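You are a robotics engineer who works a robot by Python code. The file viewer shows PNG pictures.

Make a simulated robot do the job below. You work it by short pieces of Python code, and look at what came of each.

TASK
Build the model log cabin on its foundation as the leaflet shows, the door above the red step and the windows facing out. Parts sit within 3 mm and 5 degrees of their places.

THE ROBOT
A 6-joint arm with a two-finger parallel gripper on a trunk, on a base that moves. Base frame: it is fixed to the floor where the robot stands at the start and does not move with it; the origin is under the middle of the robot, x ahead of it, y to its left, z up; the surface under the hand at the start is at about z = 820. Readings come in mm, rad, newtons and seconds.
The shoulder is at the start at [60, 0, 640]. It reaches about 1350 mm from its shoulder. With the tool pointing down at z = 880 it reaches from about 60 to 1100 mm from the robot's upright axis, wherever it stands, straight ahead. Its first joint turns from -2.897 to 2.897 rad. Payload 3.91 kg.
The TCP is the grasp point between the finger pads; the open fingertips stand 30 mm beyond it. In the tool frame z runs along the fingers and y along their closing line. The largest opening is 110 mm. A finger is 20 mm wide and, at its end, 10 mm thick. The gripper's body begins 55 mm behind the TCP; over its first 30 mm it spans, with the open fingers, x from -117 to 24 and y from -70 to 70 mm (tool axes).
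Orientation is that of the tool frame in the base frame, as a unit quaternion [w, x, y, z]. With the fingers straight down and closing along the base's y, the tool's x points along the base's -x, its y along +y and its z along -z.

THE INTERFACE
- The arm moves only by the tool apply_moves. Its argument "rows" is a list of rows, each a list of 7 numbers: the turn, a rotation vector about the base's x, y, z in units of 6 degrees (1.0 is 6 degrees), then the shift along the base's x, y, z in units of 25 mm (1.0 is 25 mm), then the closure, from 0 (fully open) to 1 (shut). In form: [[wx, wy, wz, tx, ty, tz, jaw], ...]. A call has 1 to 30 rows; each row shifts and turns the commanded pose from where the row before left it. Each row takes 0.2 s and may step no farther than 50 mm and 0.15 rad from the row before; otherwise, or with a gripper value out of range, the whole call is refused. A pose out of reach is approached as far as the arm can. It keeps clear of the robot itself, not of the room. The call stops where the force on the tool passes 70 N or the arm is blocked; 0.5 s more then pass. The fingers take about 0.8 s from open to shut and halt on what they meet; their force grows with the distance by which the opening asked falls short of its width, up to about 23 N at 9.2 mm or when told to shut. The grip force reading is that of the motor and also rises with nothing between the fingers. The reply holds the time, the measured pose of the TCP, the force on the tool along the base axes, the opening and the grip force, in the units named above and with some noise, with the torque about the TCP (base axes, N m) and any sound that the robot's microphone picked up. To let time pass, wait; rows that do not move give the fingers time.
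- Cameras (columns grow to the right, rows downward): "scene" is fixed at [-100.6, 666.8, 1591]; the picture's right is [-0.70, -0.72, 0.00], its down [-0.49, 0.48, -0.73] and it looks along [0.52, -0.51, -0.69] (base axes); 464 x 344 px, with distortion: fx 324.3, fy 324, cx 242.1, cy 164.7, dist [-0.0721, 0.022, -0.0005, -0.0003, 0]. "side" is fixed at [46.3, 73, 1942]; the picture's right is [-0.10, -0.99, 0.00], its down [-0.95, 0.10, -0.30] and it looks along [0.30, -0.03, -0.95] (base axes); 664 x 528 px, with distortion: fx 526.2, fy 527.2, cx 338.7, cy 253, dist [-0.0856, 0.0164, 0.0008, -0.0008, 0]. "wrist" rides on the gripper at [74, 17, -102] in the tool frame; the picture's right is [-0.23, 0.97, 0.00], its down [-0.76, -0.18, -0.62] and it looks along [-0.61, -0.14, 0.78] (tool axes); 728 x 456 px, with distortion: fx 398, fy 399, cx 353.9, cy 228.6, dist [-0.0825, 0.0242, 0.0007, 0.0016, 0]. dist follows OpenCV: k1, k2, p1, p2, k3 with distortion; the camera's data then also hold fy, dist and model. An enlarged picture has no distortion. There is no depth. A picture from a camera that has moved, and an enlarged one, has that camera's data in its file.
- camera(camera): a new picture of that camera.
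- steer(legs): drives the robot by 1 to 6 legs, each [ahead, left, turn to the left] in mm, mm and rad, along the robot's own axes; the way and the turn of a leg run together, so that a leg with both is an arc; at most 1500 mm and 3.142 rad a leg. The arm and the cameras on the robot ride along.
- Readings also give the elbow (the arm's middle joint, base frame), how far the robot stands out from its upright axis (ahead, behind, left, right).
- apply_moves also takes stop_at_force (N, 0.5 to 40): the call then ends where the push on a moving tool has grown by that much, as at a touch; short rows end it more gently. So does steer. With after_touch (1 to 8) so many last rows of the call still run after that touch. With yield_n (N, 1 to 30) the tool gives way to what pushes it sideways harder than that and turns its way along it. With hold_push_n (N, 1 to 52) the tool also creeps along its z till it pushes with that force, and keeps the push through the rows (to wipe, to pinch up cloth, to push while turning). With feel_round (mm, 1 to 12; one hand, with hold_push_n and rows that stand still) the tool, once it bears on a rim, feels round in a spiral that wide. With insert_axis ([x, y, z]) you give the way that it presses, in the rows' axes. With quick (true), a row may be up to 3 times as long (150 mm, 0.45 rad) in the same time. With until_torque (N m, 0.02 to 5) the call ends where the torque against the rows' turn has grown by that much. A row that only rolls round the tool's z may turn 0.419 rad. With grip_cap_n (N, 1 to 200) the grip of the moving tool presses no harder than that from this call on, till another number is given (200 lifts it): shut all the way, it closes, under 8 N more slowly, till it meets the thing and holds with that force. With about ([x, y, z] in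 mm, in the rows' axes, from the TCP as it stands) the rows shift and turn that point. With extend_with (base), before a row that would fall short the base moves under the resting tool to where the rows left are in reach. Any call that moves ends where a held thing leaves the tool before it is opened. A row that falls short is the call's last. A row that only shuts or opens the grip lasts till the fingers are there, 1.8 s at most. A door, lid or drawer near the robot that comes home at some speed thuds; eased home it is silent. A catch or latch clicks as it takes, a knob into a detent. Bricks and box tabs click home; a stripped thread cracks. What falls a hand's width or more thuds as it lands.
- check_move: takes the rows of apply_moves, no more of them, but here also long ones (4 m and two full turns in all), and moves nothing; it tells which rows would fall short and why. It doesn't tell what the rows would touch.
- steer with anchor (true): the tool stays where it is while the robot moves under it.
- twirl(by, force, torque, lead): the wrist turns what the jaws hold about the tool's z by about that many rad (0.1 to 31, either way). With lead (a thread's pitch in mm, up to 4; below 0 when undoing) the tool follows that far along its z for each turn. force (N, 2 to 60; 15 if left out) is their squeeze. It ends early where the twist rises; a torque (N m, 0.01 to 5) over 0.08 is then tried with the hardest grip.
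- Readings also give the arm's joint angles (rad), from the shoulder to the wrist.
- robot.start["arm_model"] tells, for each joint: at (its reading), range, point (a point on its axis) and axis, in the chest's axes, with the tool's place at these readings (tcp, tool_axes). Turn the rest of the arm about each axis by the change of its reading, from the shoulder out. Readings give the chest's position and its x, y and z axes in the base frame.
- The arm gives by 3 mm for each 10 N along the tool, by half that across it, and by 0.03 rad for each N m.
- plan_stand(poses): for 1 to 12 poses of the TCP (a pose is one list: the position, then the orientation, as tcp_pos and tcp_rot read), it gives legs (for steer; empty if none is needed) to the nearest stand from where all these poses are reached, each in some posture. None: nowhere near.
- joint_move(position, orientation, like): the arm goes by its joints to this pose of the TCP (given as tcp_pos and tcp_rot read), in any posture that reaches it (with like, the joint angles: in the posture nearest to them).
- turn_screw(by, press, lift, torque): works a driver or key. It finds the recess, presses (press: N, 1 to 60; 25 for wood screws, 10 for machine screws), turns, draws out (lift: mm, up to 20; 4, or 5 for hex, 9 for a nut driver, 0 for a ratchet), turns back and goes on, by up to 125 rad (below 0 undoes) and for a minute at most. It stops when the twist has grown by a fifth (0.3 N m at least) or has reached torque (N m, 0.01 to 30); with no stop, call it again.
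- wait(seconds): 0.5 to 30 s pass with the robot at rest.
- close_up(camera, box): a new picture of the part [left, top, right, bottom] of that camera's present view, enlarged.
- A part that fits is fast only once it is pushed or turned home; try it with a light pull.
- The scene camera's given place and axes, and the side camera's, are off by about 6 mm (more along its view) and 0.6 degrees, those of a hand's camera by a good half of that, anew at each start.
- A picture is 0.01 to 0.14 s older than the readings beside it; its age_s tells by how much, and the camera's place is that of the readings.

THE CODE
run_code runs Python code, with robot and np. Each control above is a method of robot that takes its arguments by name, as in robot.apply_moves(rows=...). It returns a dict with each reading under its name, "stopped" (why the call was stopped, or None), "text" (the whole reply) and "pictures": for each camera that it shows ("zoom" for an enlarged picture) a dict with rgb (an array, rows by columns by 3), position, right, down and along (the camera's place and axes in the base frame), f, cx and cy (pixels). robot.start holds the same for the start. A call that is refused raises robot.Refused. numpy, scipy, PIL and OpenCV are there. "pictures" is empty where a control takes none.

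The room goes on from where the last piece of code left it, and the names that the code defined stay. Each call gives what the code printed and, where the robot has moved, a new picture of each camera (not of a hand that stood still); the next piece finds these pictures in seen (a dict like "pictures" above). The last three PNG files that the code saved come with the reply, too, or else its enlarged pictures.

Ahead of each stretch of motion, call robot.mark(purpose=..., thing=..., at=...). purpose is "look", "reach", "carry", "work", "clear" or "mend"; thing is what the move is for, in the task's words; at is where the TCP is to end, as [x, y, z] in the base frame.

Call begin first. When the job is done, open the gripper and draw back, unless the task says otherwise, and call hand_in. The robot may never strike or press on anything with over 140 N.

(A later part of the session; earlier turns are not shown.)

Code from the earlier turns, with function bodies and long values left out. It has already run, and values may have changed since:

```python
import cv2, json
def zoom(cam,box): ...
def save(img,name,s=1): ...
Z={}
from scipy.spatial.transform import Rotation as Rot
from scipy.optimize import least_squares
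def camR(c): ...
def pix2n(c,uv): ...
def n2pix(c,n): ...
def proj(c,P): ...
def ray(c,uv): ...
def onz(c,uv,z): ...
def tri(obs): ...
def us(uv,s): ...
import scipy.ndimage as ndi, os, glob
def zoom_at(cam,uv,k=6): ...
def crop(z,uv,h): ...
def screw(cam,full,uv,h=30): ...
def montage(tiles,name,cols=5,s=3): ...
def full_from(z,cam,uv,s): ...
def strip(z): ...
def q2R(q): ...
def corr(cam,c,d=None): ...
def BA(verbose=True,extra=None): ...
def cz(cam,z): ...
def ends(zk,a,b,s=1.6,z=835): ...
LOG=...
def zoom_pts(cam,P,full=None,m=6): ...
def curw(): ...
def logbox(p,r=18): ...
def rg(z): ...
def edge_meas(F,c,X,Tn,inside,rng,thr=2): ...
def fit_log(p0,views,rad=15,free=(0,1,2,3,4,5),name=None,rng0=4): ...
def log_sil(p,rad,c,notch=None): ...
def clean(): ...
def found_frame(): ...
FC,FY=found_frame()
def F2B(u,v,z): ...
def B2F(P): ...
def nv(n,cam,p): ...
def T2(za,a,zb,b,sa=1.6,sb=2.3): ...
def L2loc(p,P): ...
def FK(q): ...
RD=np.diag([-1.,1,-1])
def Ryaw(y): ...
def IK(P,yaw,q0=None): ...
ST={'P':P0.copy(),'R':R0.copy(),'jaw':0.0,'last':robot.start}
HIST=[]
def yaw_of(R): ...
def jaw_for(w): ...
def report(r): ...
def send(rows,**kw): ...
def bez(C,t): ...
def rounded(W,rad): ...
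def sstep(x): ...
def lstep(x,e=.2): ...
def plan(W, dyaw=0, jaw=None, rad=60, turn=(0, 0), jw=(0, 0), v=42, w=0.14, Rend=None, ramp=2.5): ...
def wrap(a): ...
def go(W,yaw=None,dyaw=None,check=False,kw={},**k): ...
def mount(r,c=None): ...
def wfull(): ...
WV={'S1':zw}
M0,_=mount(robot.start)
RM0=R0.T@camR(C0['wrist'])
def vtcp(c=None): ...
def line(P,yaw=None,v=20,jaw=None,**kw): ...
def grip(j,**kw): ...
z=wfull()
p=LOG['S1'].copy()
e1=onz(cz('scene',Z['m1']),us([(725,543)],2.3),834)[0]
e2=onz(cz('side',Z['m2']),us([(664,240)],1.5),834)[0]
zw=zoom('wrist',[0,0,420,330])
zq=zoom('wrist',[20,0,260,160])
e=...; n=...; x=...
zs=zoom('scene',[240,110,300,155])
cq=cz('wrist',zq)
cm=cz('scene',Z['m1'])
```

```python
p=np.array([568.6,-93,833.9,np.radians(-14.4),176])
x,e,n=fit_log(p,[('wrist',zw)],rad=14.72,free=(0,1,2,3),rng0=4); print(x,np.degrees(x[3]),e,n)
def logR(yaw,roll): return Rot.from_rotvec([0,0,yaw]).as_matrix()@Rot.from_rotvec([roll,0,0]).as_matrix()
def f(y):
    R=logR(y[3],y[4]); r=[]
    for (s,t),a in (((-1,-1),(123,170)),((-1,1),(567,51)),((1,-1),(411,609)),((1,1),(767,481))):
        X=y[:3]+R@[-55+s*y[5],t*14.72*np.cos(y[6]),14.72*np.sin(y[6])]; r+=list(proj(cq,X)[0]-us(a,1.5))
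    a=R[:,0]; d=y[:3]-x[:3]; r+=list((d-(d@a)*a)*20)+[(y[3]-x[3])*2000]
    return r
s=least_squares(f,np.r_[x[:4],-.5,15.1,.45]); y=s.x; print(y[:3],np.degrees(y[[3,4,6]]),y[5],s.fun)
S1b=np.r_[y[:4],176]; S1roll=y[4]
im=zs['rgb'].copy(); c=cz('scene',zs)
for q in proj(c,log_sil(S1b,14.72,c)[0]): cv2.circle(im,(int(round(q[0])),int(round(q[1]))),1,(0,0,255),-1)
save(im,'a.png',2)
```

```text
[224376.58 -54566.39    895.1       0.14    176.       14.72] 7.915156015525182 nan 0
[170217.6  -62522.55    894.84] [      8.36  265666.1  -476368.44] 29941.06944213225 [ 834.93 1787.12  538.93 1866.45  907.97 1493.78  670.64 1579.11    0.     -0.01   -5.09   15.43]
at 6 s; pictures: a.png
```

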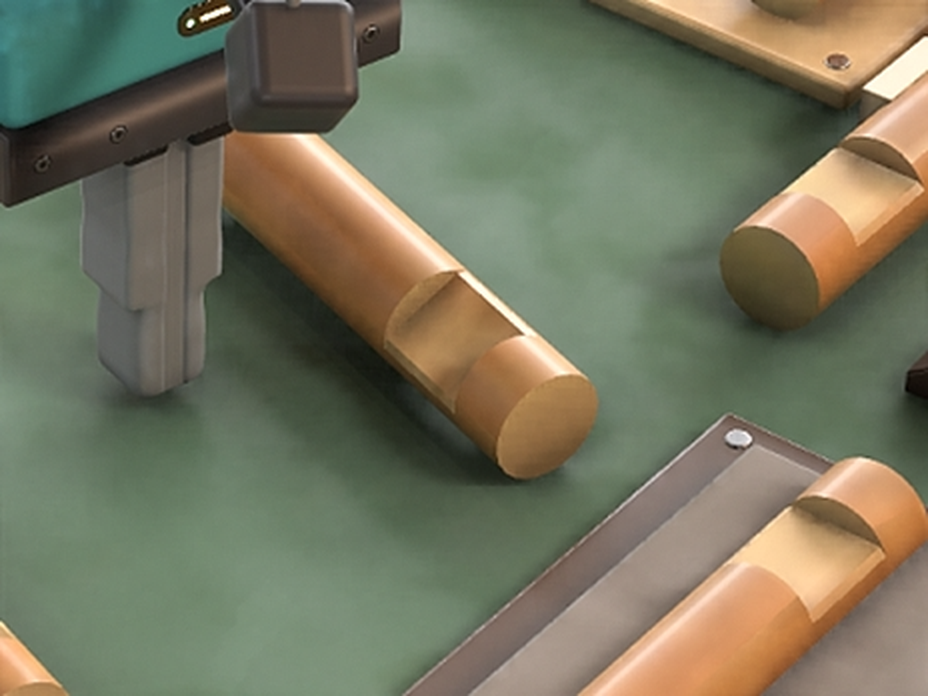

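```python
def fit_log(p0,views,rad=14.72,free=(0,1,2,3,4,5),name=None,rng0=4):
    x=np.r_[p0[:5],rad].astype(float); xi=x.copy(); free=list(free); Fs=[rg(z) for cam,z in views]; cs=[cz(cam,z) for cam,z in views]
    for rmm in (rng0,2,1.2):
        M=[]
        for F,c in zip(Fs,cs):
            X,Tn=log_sil(x,x[5],c); a=np.array([np.cos(x[3]),np.sin(x[3]),0]); ins=x[:3]+np.clip((X-x[:3])@a,-x[4]/2+20,x[4]/2-20)[:,None]*a
            sc=c['f']/((x[:3]-c['position'])@c['along']); M.append(edge_meas(F,c,X,Tn,ins,max(3,rmm*sc))+(sc,))
        def res(y):
            xx=x.copy(); xx[free]=y; r=[]
            for c,(m,nn,ok,sc) in zip(cs,M):
                r.append((np.sum((proj(c,log_sil(xx,xx[5],c)[0])-m)*nn,1)/sc)[ok])
            r.append((xx-xi)*np.array([.03,.03,.03,3,.03,.03]))
            return np.concatenate(r)
        s=least_squares(res,x[free],loss='cauchy',f_scale=.3,x_scale=np.array([1,1,1,.01,1,1])[free]); x[free]=s.x
    if name:
        ims=[]
        for (cam,z),c,(m,nn,ok,sc) in zip(views,cs,M):
            im=z['rgb'].copy()
            for q,o in zip(proj(c,log_sil(x,x[5],c)[0]),ok): cv2.circle(im,(int(round(q[0])),int(round(q[1]))),1,(0,0,255) if o else (255,0,0),-1)
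            ims.append(im)
        h=max(i.shape[0] for i in ims); save(np.hstack([np.pad(i,((0,h-i.shape[0]),(0,0),(0,0))) for i in ims]),name)
    return x,np.median(np.abs(s.fun)),len(s.fun)-6
def f(y):
    R=logR(y[3],y[4]); r=[]
    for (s,t),a in (((-1,-1),(123,170)),((-1,1),(567,51)),((1,-1),(411,609)),((1,1),(767,481))):
        X=y[:3]+R@[-55+s*y[5],t*14.72*np.cos(y[6]),14.72*np.sin(y[6])]; r+=list(proj(cq,X)[0]-us(a,1.5))
    r+=[(y[2]-833.9)*3,(y[6]-.44)*30]
    return r
s=least_squares(f,np.r_[p[:4],-.5,15.1,.45]); y=s.x; print(y[:3],np.degrees(y[[3,4,6]]),y[5],s.fun)
x,e,n=fit_log(np.r_[y[:4],176],[('wrist',zw),('scene',zs)],free=(0,1,2,3),rng0=3,name='a.png'); print(x,np.degrees(x[3]),e,n)
```

```text
[569.27 -91.14 834.  ] [-13.9  -30.27  23.08] 15.111098827238534 [ 0.24 -0.43 -0.43  0.48  0.02  0.1   0.18 -0.19  0.31 -1.12]
[566.61 -90.18 834.25  -0.24 176.    14.72] -13.735860286781643 0.0264583237455365 61
at 6 s; pictures: a.png
```

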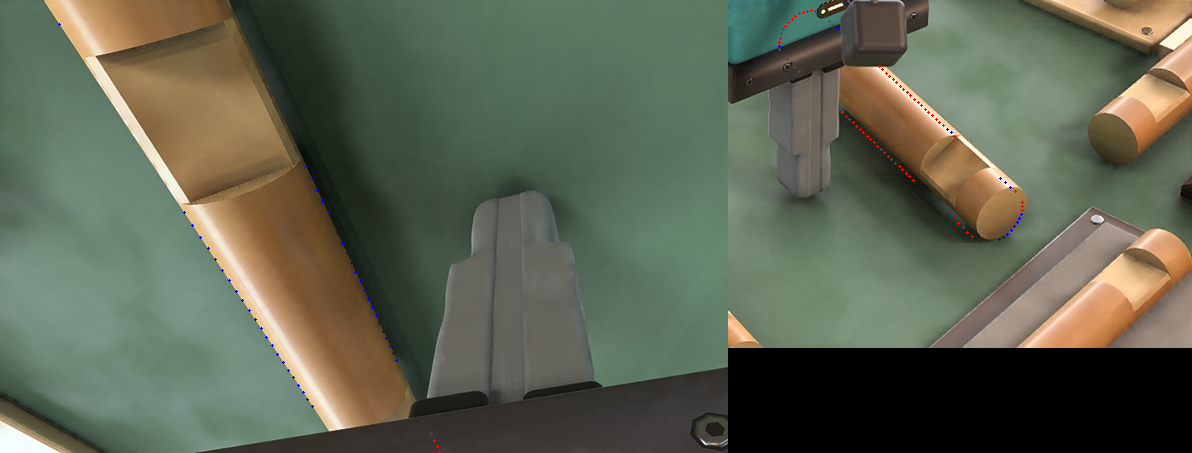

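```python
zr=zoom('wrist',[400,0,728,260])
x,e,n=fit_log(LOG['W1'],[('wrist',zr)],free=(0,1,2,3),rng0=4,name='a.png'); print(x[:3]-LOG['W1'][:3],np.degrees(x[3]-LOG['W1'][3]),e,n)
v=[('scene',zoom('scene',[235,105,305,158])),('side',zoom('side',[340,120,440,200]))]
x,e,n=fit_log(np.array([568,-95.5,834,np.radians(-14.2),176]),v,free=(0,1,2,3),rng0=3,name='b.png'); print(x,np.degrees(x[3]),e,n)
Pv,Rv=vtcp(); im=zs['rgb'].copy(); c=cz('scene',zs)
for sx in(-1,1):
    for zz in (30,0,-30):
        for yy in (-10,0,10):
            q=proj(c,Pv+Rv@[sx*9.7,yy,zz])[0]; cv2.circle(im,(int(round(q[0])),int(round(q[1]))),1,(255,0,0),-1)
save(im,'c.png',2.3)
```

```text
[-0.22 -1.09  3.56] 1.4072544021539017 0.11934362131969095 22
[567.68 -93.82 834.1   -0.23 176.    14.72] -13.43087443603675 0.0439399213024145 102
at 6 s; pictures: a.png, b.png, c.png
```

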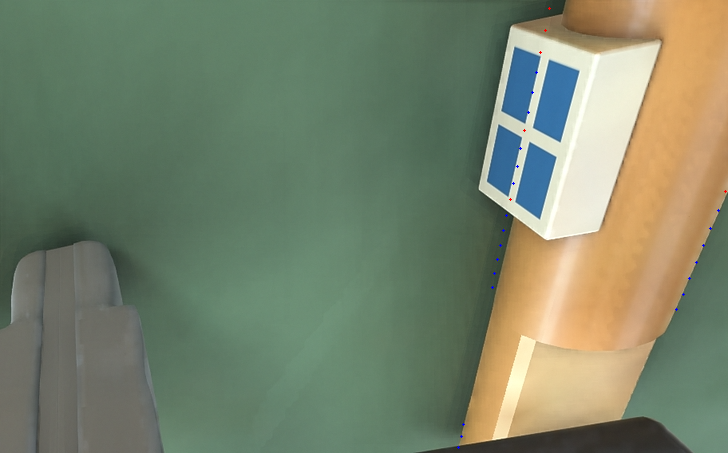

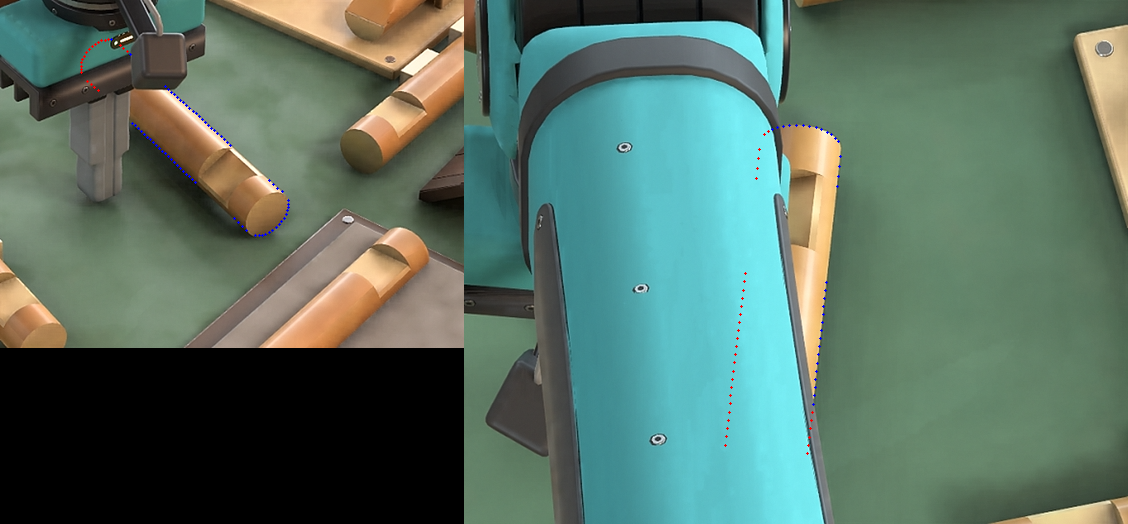

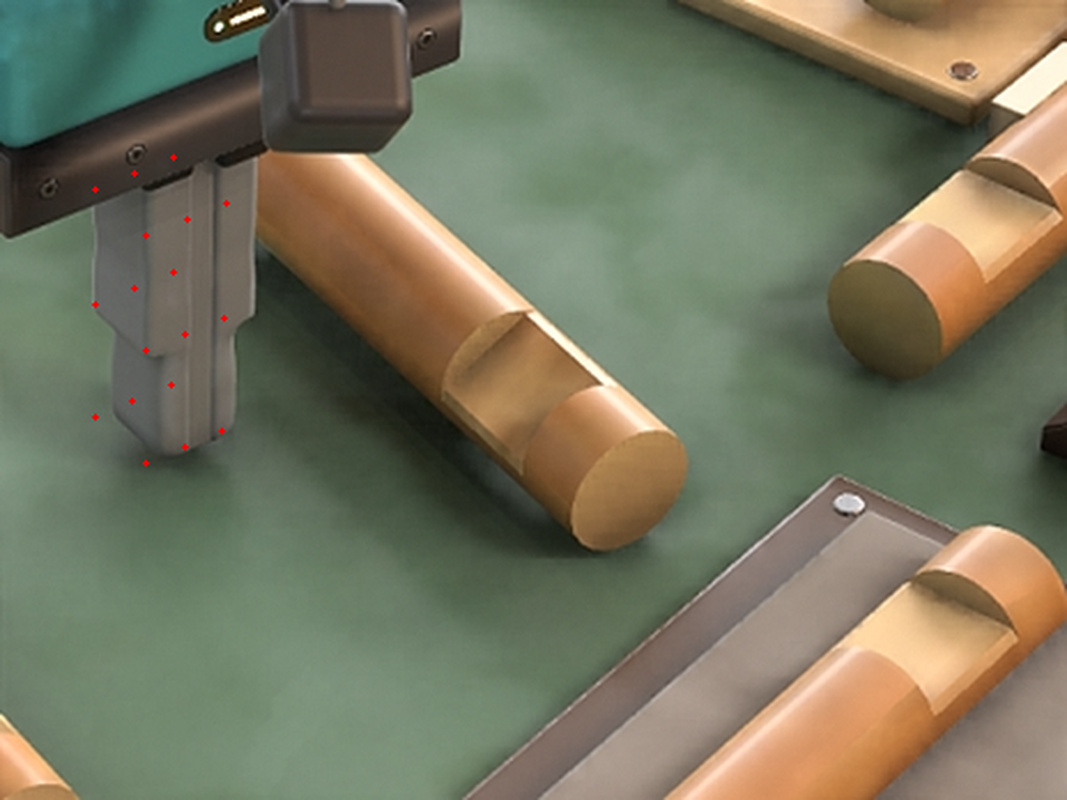

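```python
def repose(z,r=None,mode='tcp'):
    r=r or ST['last']; z=dict(z); P=np.array(r['tcp_pos']); R=q2R(r['tcp_rot'])
    if mode=='cam': R=camR(z)@RM0.T
    z['position']=P+R@M0; z['right'],z['down'],z['along']=(R@RM0).T; return z
def tilt(R): return np.degrees(Rot.from_matrix(R@Ryaw(yaw_of(R)).T).as_rotvec())[:2],np.degrees(yaw_of(R)).round(2)
for z,r in ((WV['S1'],HIST[0]),(zw,HIST[2])): print(tilt(camR(z)@RM0.T),tilt(q2R(r['tcp_rot'])))
S1new=x.copy()
for mode in('tcp','cam'):
    for k in('S1','W1'):
        y,e,n=fit_log(LOG[k],[('wrist',repose(WV['S1'],HIST[0],mode))],free=(0,1,2,3),rng0=3); print(mode,k,y[:3]-LOG[k][:3],np.degrees(y[3]-LOG[k][3]).round(2))
    y,e,n=fit_log(S1new,[('wrist',repose(zw,HIST[2],mode))],free=(1,2,3),rng0=4); print(mode,'new',y[:3]-S1new[:3],np.degrees(y[3]-S1new[3]).round(2))
```

```text
(array([-0.33, -0.31]), np.float64(-11.33)) (array([-0.14, -0.22]), np.float64(-11.25))
(array([-0.25, -0.28]), np.float64(-11.31)) (array([-0.13, -0.1 ]), np.float64(-11.25))
tcp S1 [0.5  0.31 0.11] -0.03
tcp W1 [0.25 0.2  0.53] -0.05
tcp new [ 0.    1.64 -0.15] -0.04
cam S1 [0.78 0.04 0.11] -0.12
cam W1 [ 0.55 -0.12  0.29] -0.05
cam new [ 0.    1.59 -0.08] -0.25
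at 6 s; pictures: none, as the robot has not moved
```

```python
def zoom(cam,box):
    z=robot.close_up(camera=cam,box=[int(b) for b in box])['pictures']['zoom']
    return repose(z) if cam=='wrist' else z
def curw(): return repose(strip(robot.camera(camera='wrist')['pictures']['wrist']))
def tcp(): return np.array(ST['last']['tcp_pos']),q2R(ST['last']['tcp_rot'])
def goR(W,R,dyaw=None,check=False,kw={},**k):
    d=wrap(yaw_of(R)-yaw_of(ST['R'])) if dyaw is None else dyaw+wrap(yaw_of(R)-yaw_of(ST['R'])-dyaw)
    rows=plan(W,dyaw=d,Rend=R,**k)
    if check:
        print(np.c_[ST['P']+25*np.cumsum(rows[:,3:6],0),6*np.cumsum(rows[:,:3],0),rows[:,6]]); print(robot.check_move(rows=rows[:30].tolist())['text']); return
    return send(rows,**kw)
def toolR(yaw,roll=0): return logR(yaw,roll)@RD
LOG['S1']=np.array([567.7,-93.3,834.1,np.radians(-13.5),176]); p=LOG['S1']
th=np.radians(-16.5); Rg=toolR(p[3],th); nrm=-Rg[:,2]; G=p[:3]+25.5*nrm
OFF=np.array([-0.9,0.2,-0.8])
robot.mark(purpose='mend',thing='first plain short log, which rolled aside',at=G.tolist())
goR([np.array([574,-36,897.]),G+30*nrm+OFF],Rg,jaw=jaw_for(40),rad=[(28,30)],turn=(12,0),v=30)
z=wfull(); x,e,n=fit_log(p,[('wrist',z)],free=(0,1,2,3),rng0=4,name='a.png'); print(x[:3]-p[:3],np.degrees(x[3]-p[3]),e,n)
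```

```text
t 7.6 P [569.3 -75.6 887.9] yaw -13.59 tilt [-15.96   3.99] | cmd [570.48 -77.77 886.51] -13.50 | F [-0.7, -0.3, -0.3] T [0.01, 0.02, 0.0] w 40.1 g 0.0 stop None
[-2.21  1.67  0.11] -0.05640786940066423 0.020243925780551505 57
at 8 s; pictures: scene, wrist, side, a.png
```

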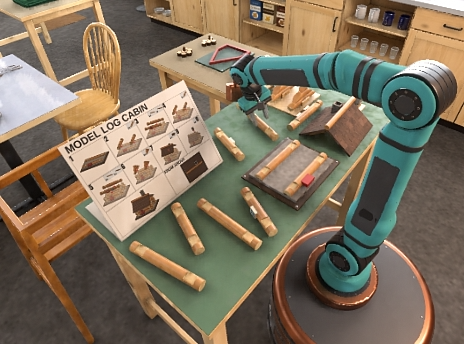

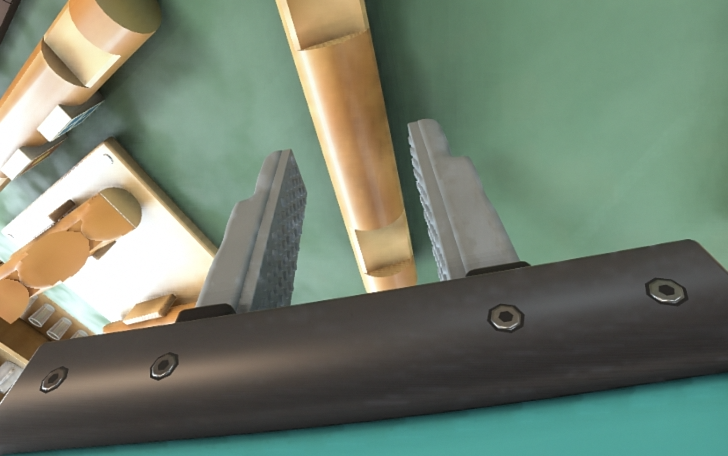

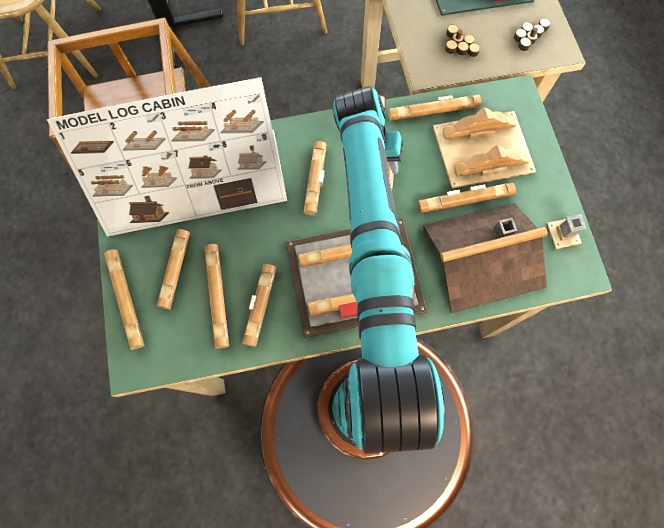

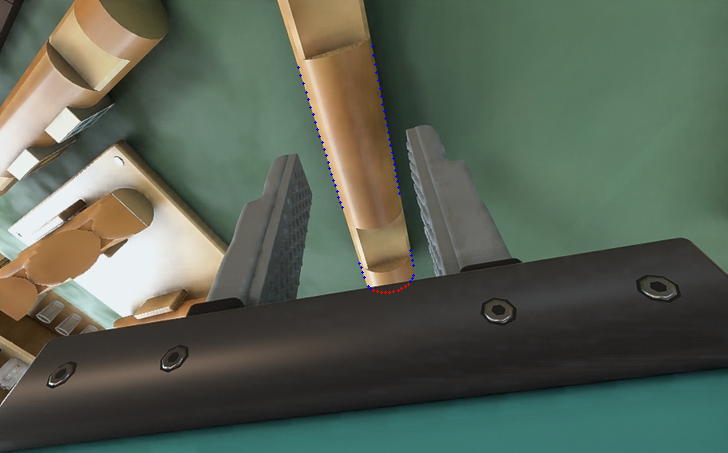

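```python
def intool(X):
    P,R=tcp(); return R.T@(np.array(X)-P)
loc=intool(x[:3]); print(loc)
d=ST['R']@(np.array([0,loc[1],loc[2]-25.5])); print(d)
go([ST['P']+d],v=14,ramp=1.5)
z=wfull(); x,e,n=fit_log(x,[('wrist',z)],free=(0,1,2,3),rng0=4,name='a.png'); loc=intool(x[:3]); print(loc,e,n)
if abs(loc[1])<2.5 and n>25:
    r=grip(1.0)
    z=wfull(); save(z['rgb'],'b.png',1.4)
```

```text
[-0.19 -0.6  56.16]
[ -2.17  -9.02 -29.23]
t 9.0 P [565.5 -86.2 860.4] yaw -13.48 tilt [-15.97   3.97] | cmd [568.31 -86.8  857.28] -13.50 | F [-0.1, -0.2, -0.2] T [0.02, 0.01, -0.03] w 40.1 g 0.1 stop None
[-1.35  0.46 28.44] 0.06493186438184093 44
t 9.5 P [565.2 -86.4 860. ] yaw -13.61 tilt [-15.84   4.09] | cmd [568.31 -86.8  857.28] -13.50 | F [-0.1, -0.6, -0.1] T [0.0, -0.01, 0.0] w 29.0 g 23.2 stop None
at 10 s; pictures: scene, wrist, side, a.png, b.png
```

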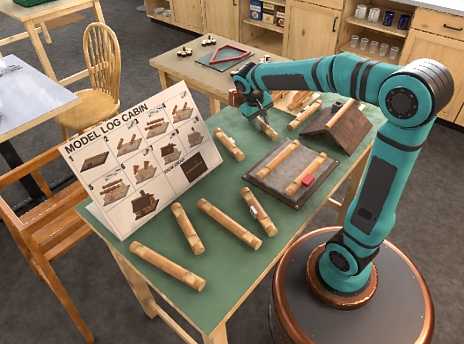

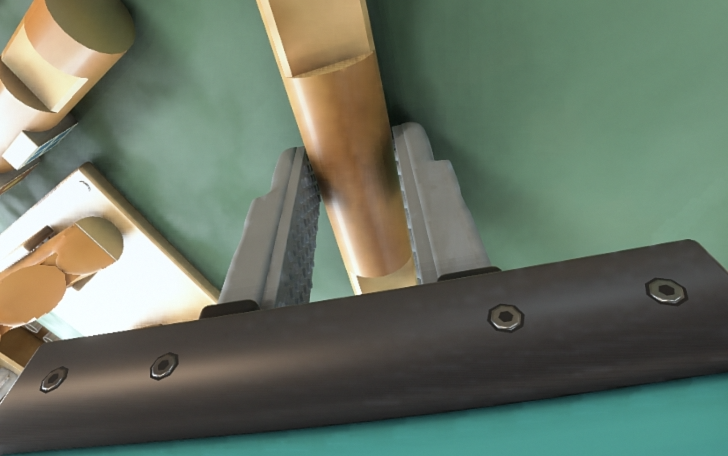

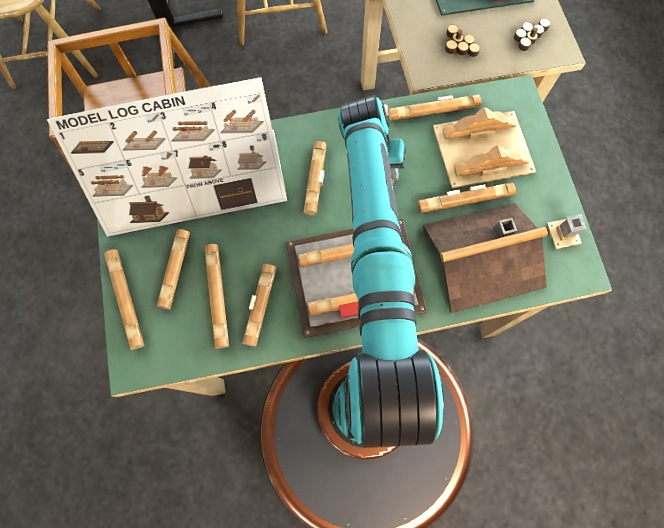

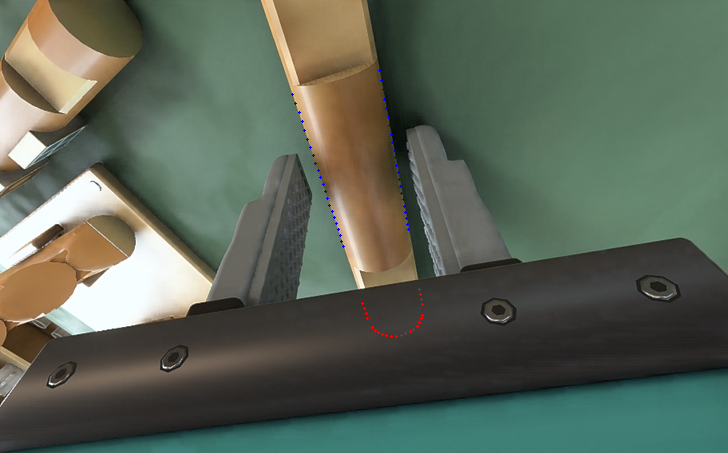

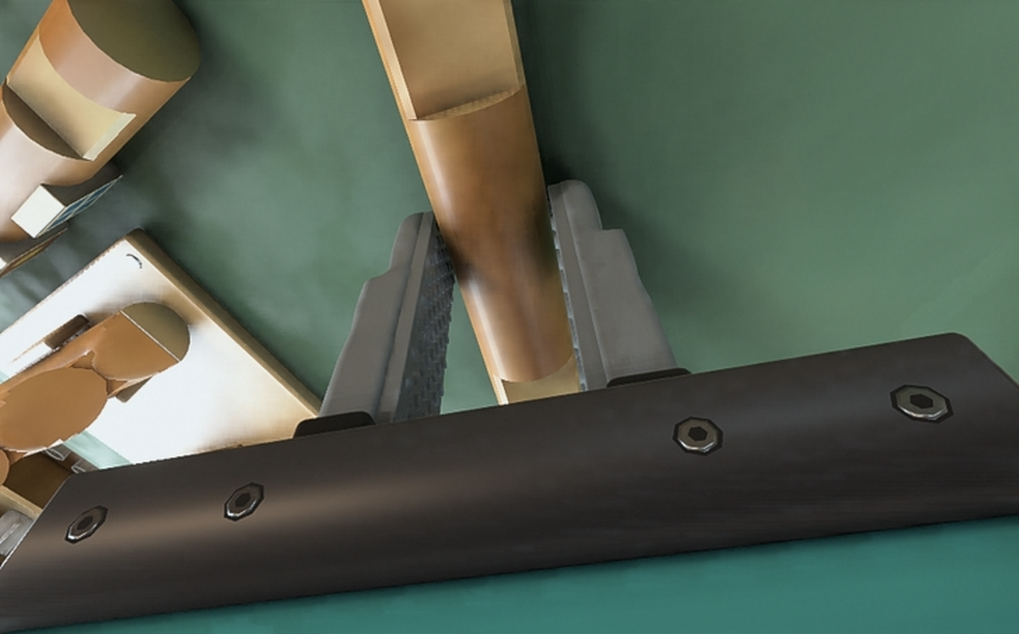

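```python
zq=zoom('wrist',[240,0,420,113]); save(zq['rgb'],'a.png',1.5)
zw=zoom('wrist',[200,0,520,300])
x,e,n=fit_log(x,[('wrist',zw)],free=(0,1,2,3),rng0=3,name='b.png'); print(intool(x[:3]),e,n)
```

```text
[-1.67 -0.2  28.55] 0.11484188435289917 39
at 10 s; pictures: a.png, b.png
```

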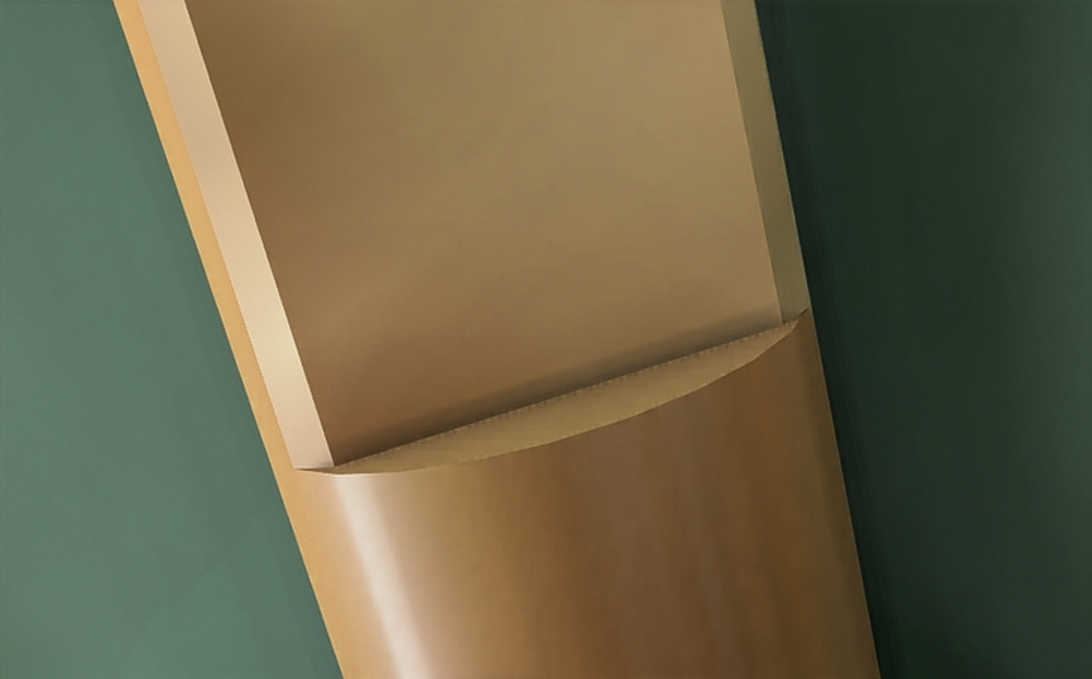

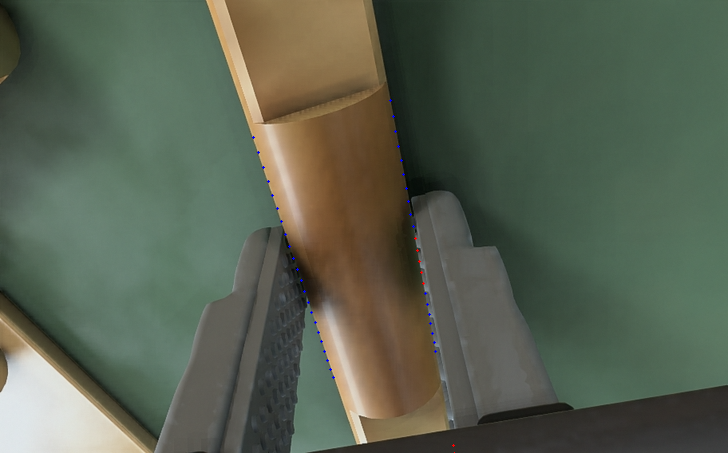

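```python
cq=cz('wrist',zq)
def line_dist(c,uv,P,a):
    d=ray(c,uv)[0]; n=np.cross(d,a); return abs((P-c['position'])@n)/np.linalg.norm(n)
def f(y):
    R=logR(y[3],y[4]); r=[]
    for t,a in ((-1,(295,469)),(1,(808,309))):
        X=y[:3]+R@[-39.9,t*14.72*np.cos(y[5]),14.72*np.sin(y[5])]; r+=list((proj(cq,X)[0]-us(a,1.5))/12)
    for uv in ((112,0),(343,679),(755,0),(880,679)): r.append(line_dist(cq,us(uv,1.5),y[:3],R[:,0])-14.72)
    r+=[(y[5]-.403)*10]
    return r
s=least_squares(f,np.r_[x[:4],-.5,.403]); y=s.x; print(y[:3],np.degrees(y[3:]),s.fun,intool(y[:3]))
```

```text
[566.24 -94.47 833.8 ] [-13.62 -29.57  23.02] [ 0.01 -0.   -0.02  0.    0.03 -0.03  0.01 -0.03 -0.01] [-3.03  0.08 27.27]
at 10 s; pictures: none, as the robot has not moved
```

```python
INH=intool(y[:3]); P_,R_=tcp(); RIN=R_.T@logR(y[3],y[4])
Rp=logR(FY,0)@RIN.T; print(tilt(Rp))
Rp=toolR(FY,np.radians(13.2))
H=F2B(-0.3,80,880)-Rp@INH
robot.mark(purpose='carry',thing='first plain short log',at=(F2B(-0.3,80,852)-Rp@INH).tolist())
goR([np.r_[ST['P'][:2],935],np.r_[H[:2],935],H],Rp,rad=[(55,80),(70,25)],turn=(25,10))
z=wfull(); save(z['rgb'],'a.png',1.4)
```

```text
(array([13.12,  1.58]), np.float64(5.94))
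t 12.3 P [326.1  80.3 909.7] yaw 5.88 tilt [12.93  1.24] | cmd [327.65  79.84 906.53] 5.81 | F [0.4, -0.5, 0.2] T [0.0, -0.03, -0.05] w 29.0 g 22.9 stop None
at 12 s; pictures: scene, wrist, side, a.png
```

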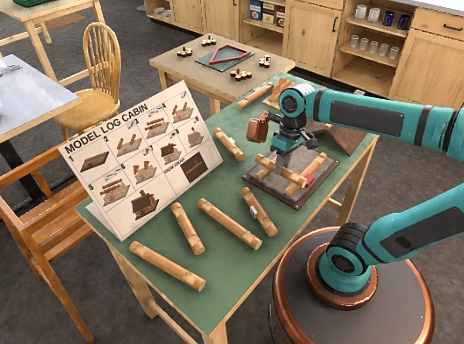

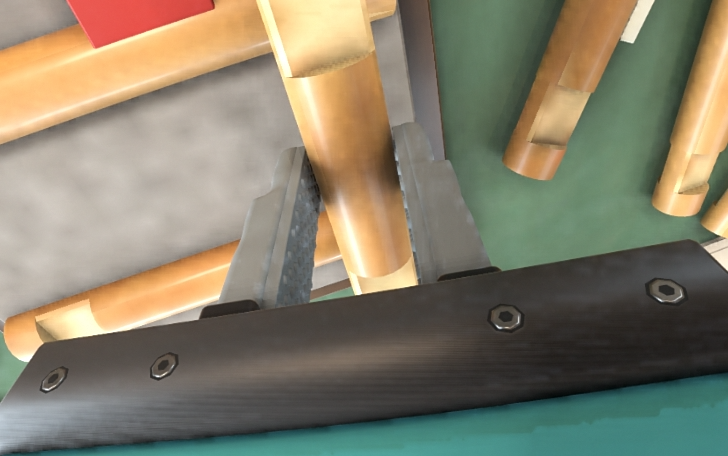

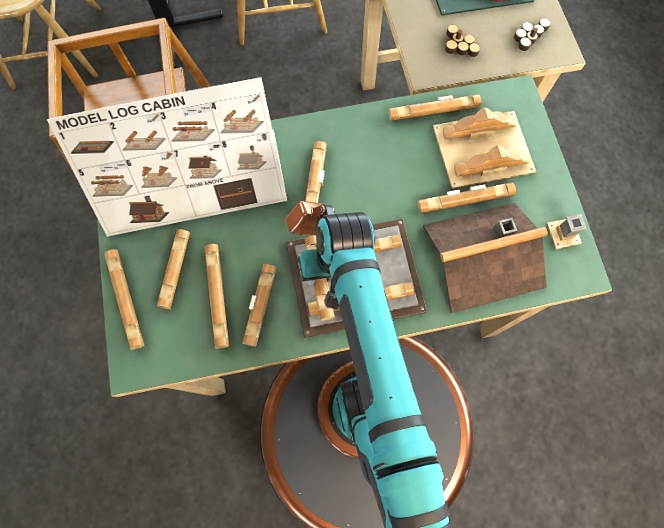

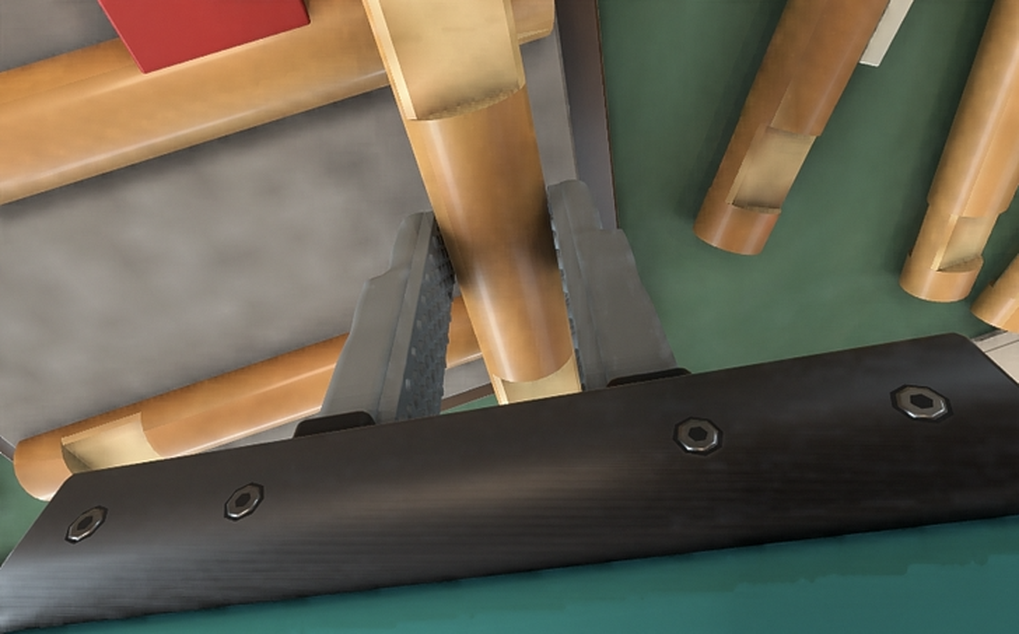

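```python
def axis_of(x): return np.array([np.cos(x[3])*np.cos(x[6]),np.sin(x[3])*np.cos(x[6]),np.sin(x[6])])
def sil(x,c,mid=True):
    a=axis_of(x); L=x[4]; rad=x[5]
    v=c['position']-x[:3]; vp=v-(v@a)*a; d=np.linalg.norm(vp); e1=vp/d; e2=np.cross(a,e1); ph=np.arccos(rad/d)
    ss=np.r_[np.linspace(-L/2+51,L/2-51,26),L/2-np.array([2,5,8,11,14,16]),-L/2+np.array([2,5,8,11,14,16])]
    X=[];Tn=[]
    for sg in(-1,1):
        o=rad*(np.cos(ph)*e1+sg*np.sin(ph)*e2); X.append(x[:3]+ss[:,None]*a+o); Tn.append(np.tile(a,(len(ss),1)))
    for sg in(-1,1):
        E=x[:3]+a*sg*L/2; facing=(c['position']-E)@a*sg>0; tt=(np.linspace(-1.2,1.2,17)+(np.pi if facing else 0))[:,None]
        X.append(E+rad*(np.cos(tt)*e1+np.sin(tt)*e2)); Tn.append(-np.sin(tt)*e1+np.cos(tt)*e2)
    return np.vstack(X),np.vstack(Tn)
def fit2(x0,views,free=(0,1,2,3,6),name=None,rngs=(4,2,1.2),scale=1,pri=1):
    x=np.array(x0,float); xi=x.copy(); free=list(free); Fs=[rg(z) for cam,z in views]; cs=[cz(cam,z) for cam,z in views]
    for rmm in rngs:
        M=[]
        for F,c in zip(Fs,cs):
            X,Tn=sil(x,c); a=axis_of(x); ins=x[:3]+np.clip((X-x[:3])@a,-x[4]/2+20,x[4]/2-20)[:,None]*a
            sc=c['f']/((x[:3]-c['position'])@c['along']); m,nn,ok=edge_meas(F,c,X,Tn,ins,max(3,rmm*sc),thr=3)
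            k=max(2.5,.7*sc); vi=ndi.map_coordinates(F,(m-nn*k).T[::-1],order=1); vo=ndi.map_coordinates(F,(m+nn*k).T[::-1],order=1)
            ok&=(vi>8)&(vo<22)&(vi-vo>12); M.append((m,nn,ok,sc))
        def res(y):
            xx=x.copy(); xx[free]=y; r=[]
            for c,(m,nn,ok,sc) in zip(cs,M): r.append((np.sum((proj(c,sil(xx,c)[0])-m)*nn,1)/sc)[ok])
            r.append((xx-xi)*np.array([.04,.04,.04,6,.03,.03,12])*pri); return np.concatenate(r)
        s=least_squares(res,x[free],loss='cauchy',f_scale=.25,x_scale=np.array([1,1,1,.01,1,1,.01])[free]); x[free]=s.x
    if name:
        ims=[]
        for (cam,z),c,(m,nn,ok,sc) in zip(views,cs,M):
            im=z['rgb'].copy()
            for q,o in zip(proj(c,sil(x,c)[0]),ok): cv2.circle(im,(int(round(q[0])),int(round(q[1]))),1,(0,0,255) if o else (255,0,0),-1)
            ims.append(im)
        h=max(i.shape[0] for i in ims); save(np.hstack([np.pad(i,((0,h-i.shape[0]),(0,0),(0,0))) for i in ims]),name,scale)
    return x,round(float(np.median(np.abs(s.fun))),2),[int(m[2].sum()) for m in M]
def showF(tag,x,*a): print(tag,'F',B2F(x[:3])[0],'yaw %.2f pitch %.2f'%(np.degrees(wrap(x[3]-FY)),np.degrees(x[6])),*a)
P_,R_=tcp(); x0=np.r_[P_+R_@INH,yaw_of(R_),176,14.72,0]; showF('pred',x0)
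v=[(cam,zoom_pts(cam,logbox(x0))) for cam in('side','scene')]
x,e,n=fit2(x0,v,name='a.png',scale=1.3); showF('fixed',x,e,n)
# sills in the wrist view
zw=wfull()
for u in (-55.2,54.5):
    s0=np.r_[F2B(u,0,837),FY+np.pi/2,226,14.72,0]
    vv=[(cam,Z[k]) for cam,k in(('side','found'),('scene','s_found'))]
im=zw['rgb'].copy(); c=cz('wrist',zw)
def dots(im,c,X,col=(0,0,255),r=1):
    for q in proj(c,X):
        if np.all(np.abs(q)<5000): cv2.circle(im,(int(round(q[0])),int(round(q[1]))),r,col,-1)
dots(im,c,[F2B(u+du,v_+dv,843.7) for u in(-55.2,54.5) for du in(-13.5,13.5) for v_ in(-80,80) for dv in(-15.1,15.1)]+[F2B(-62.1,49.8,851.2),F2B(-62.1,7,851.2)])
save(im,'b.png',1.6)
```

```text
pred F [ -1.76  80.52 883.15] yaw 0.07 pitch 0.00
fixed F [ -2.49  78.96 883.31] yaw -0.04 pitch 0.06 0.04 [59, 62]
at 12 s; pictures: a.png, b.png
```

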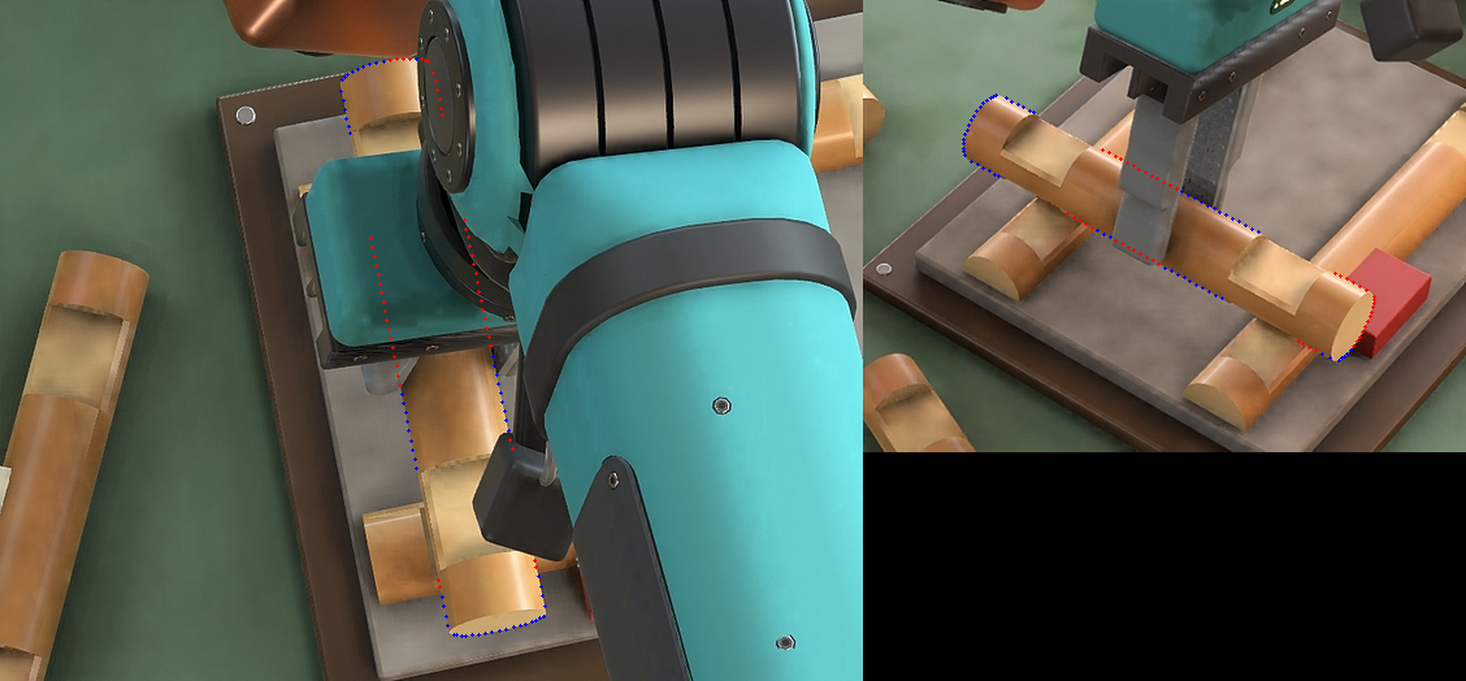

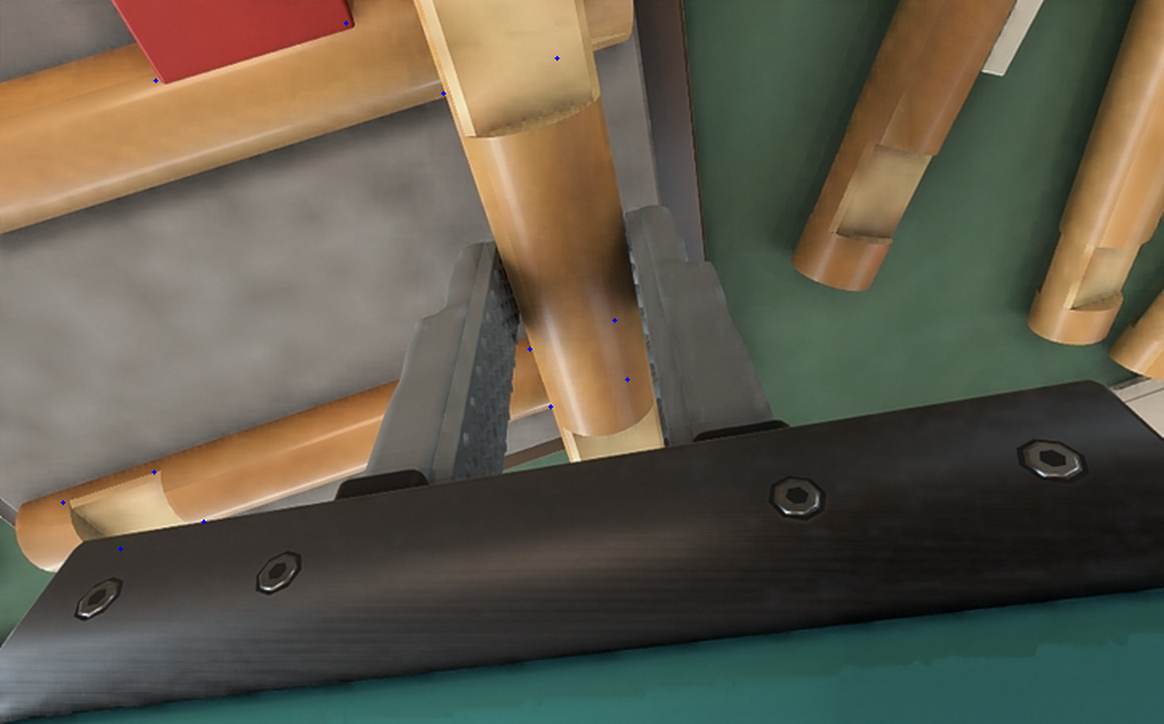

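```python
def meas_held(xp,name='a.png',free=(0,1,2,3,6),cams=('side','scene'),rngs=(3,1.8,1.2)):
    v=[(cam,zoom_pts(cam,logbox(xp))) for cam in cams]
    x,e,n=fit2(xp,v,name=name,scale=1.3,free=free,rngs=rngs); showF('meas',x,e,n); return x
def shift(x,T,v=14,dyaw=0,**kw):
    # move the held thing (pose x) to T; returns predicted pose
    P1=np.array(ST['last']['tcp_pos']); d=T-x[:3]
    goR([ST['P']+d],Rot.from_rotvec([0,0,dyaw]).as_matrix()@ST['R'],v=v,ramp=1.5,kw=kw)
    y=x.copy(); y[:3]+=np.array(ST['last']['tcp_pos'])-P1; y[3]+=dyaw; return y
xp=shift(x,F2B(-0.3,80,863)); showF('pred',xp); x=meas_held(xp)
```

```text
t 13.3 P [328.7  80.9 888.4] yaw 5.88 tilt [12.93  1.24] | cmd [329.73  81.1  886.22] 5.81 | F [-0.5, 0.0, -0.9] T [0.01, 0.02, 0.01] w 29.0 g 22.6 stop None
pred F [  0.16  79.29 862.01] yaw -0.04 pitch 0.06
meas F [  0.17  80.44 862.1 ] yaw -0.04 pitch 0.06 0.03 [56, 74]
at 13 s; pictures: scene, wrist, side, a.png
```

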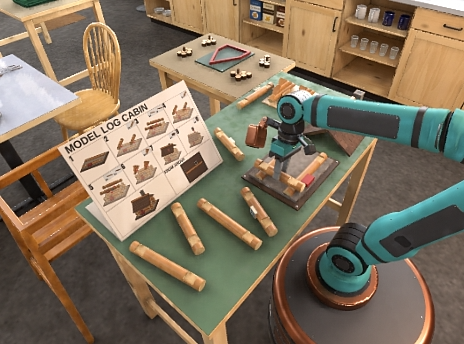

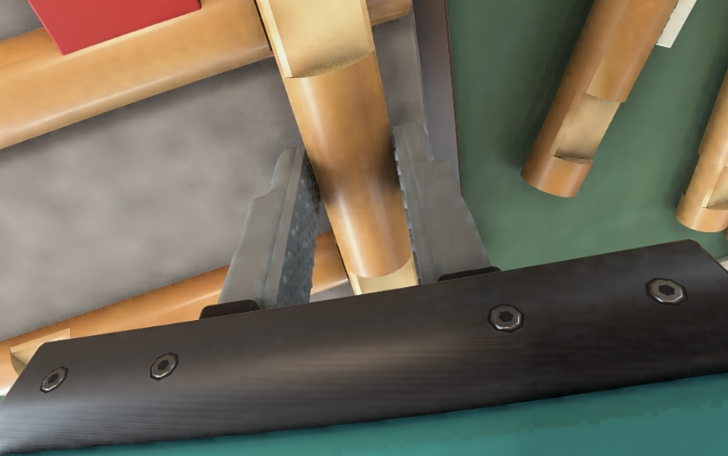

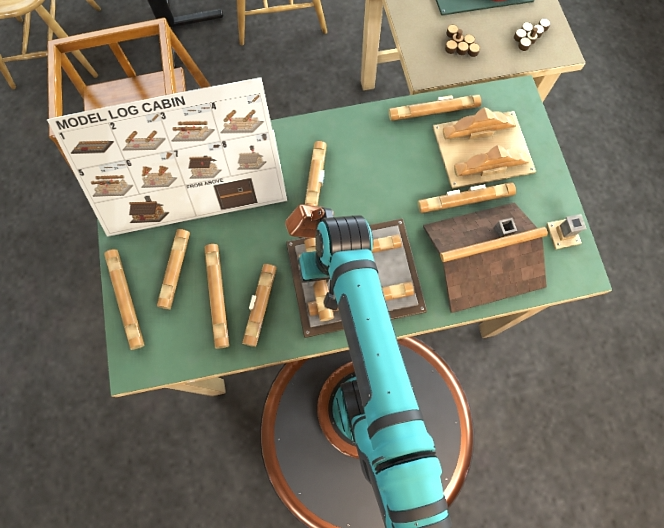

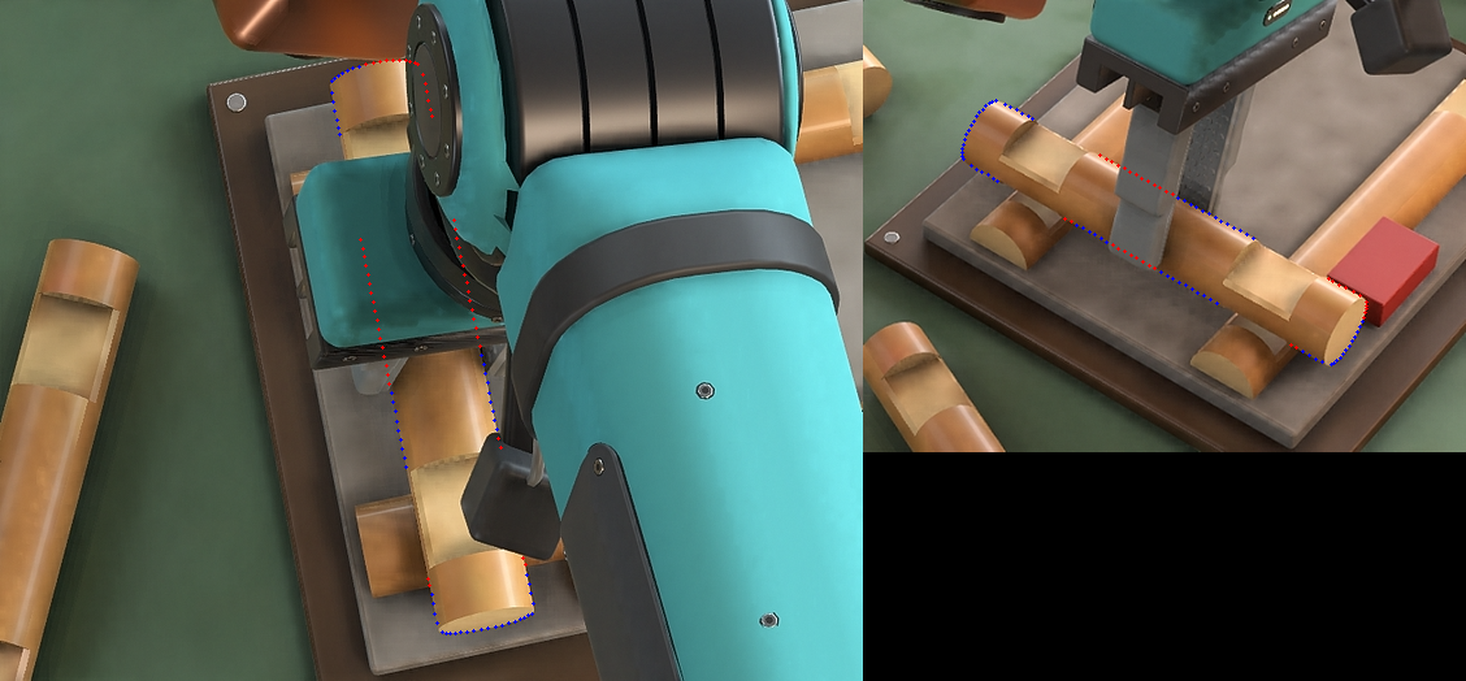

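```python
xp=shift(x,F2B(-0.3,80,850),v=4,stop_at_force=3); showF('pred',xp); x=meas_held(xp); print(ST['last']['text'])
```

```text
t 14.9 P [328.1  80.8 877.4] yaw 5.88 tilt [12.93  1.24] | cmd [328.1  80.8 877.4] 5.88 | F [-0.4, 0.1, -0.3] T [0.0, 0.0, 0.0] w 29.0 g 23.1 stop stopped in row 5: the force on the tool changed by as much as was asked; the commanded pose now lies on the row's line, as far along as the tool got
pred F [ -0.44  80.4  851.1 ] yaw -0.04 pitch 0.06
meas F [  0.64  80.18 852.75] yaw -0.01 pitch -0.13 0.05 [58, 80]
clock: 14.9
tcp_pos: [328.1, 80.8, 877.4]
tcp_rot: [-0.005, -0.051, 0.992, 0.113]
force: [-0.4, 0.1, -0.3]
ft_torque: [0.0, 0.0, 0.0]
width: 29.0
gripper_force: 23.1
joint angles: [-0.129, -0.543, 0.0, 2.367, 0.234, 1.316, -0.031]
elbow: [-203.0, -32.9, 1169.7]
joints allow a turn about the tool's z of: [2.967, -2.967]
robot x, y, heading: [1.5, -0.3, 0.002]
stands out: [451.0, 305.0, 305.0, 305.0]
chest position: [59.5, 0.8, 639.3]
chest axes: [[1.0, 0.0, -0.0004], [0.0, 1.0, 0.0], [0.0004, 0.0, 1.0]]
stopped in row 5: the force on the tool changed by as much as was asked; the commanded pose now lies on the row's line, as far along as the tool got
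at 15 s; pictures: scene, wrist, side, a.png
```

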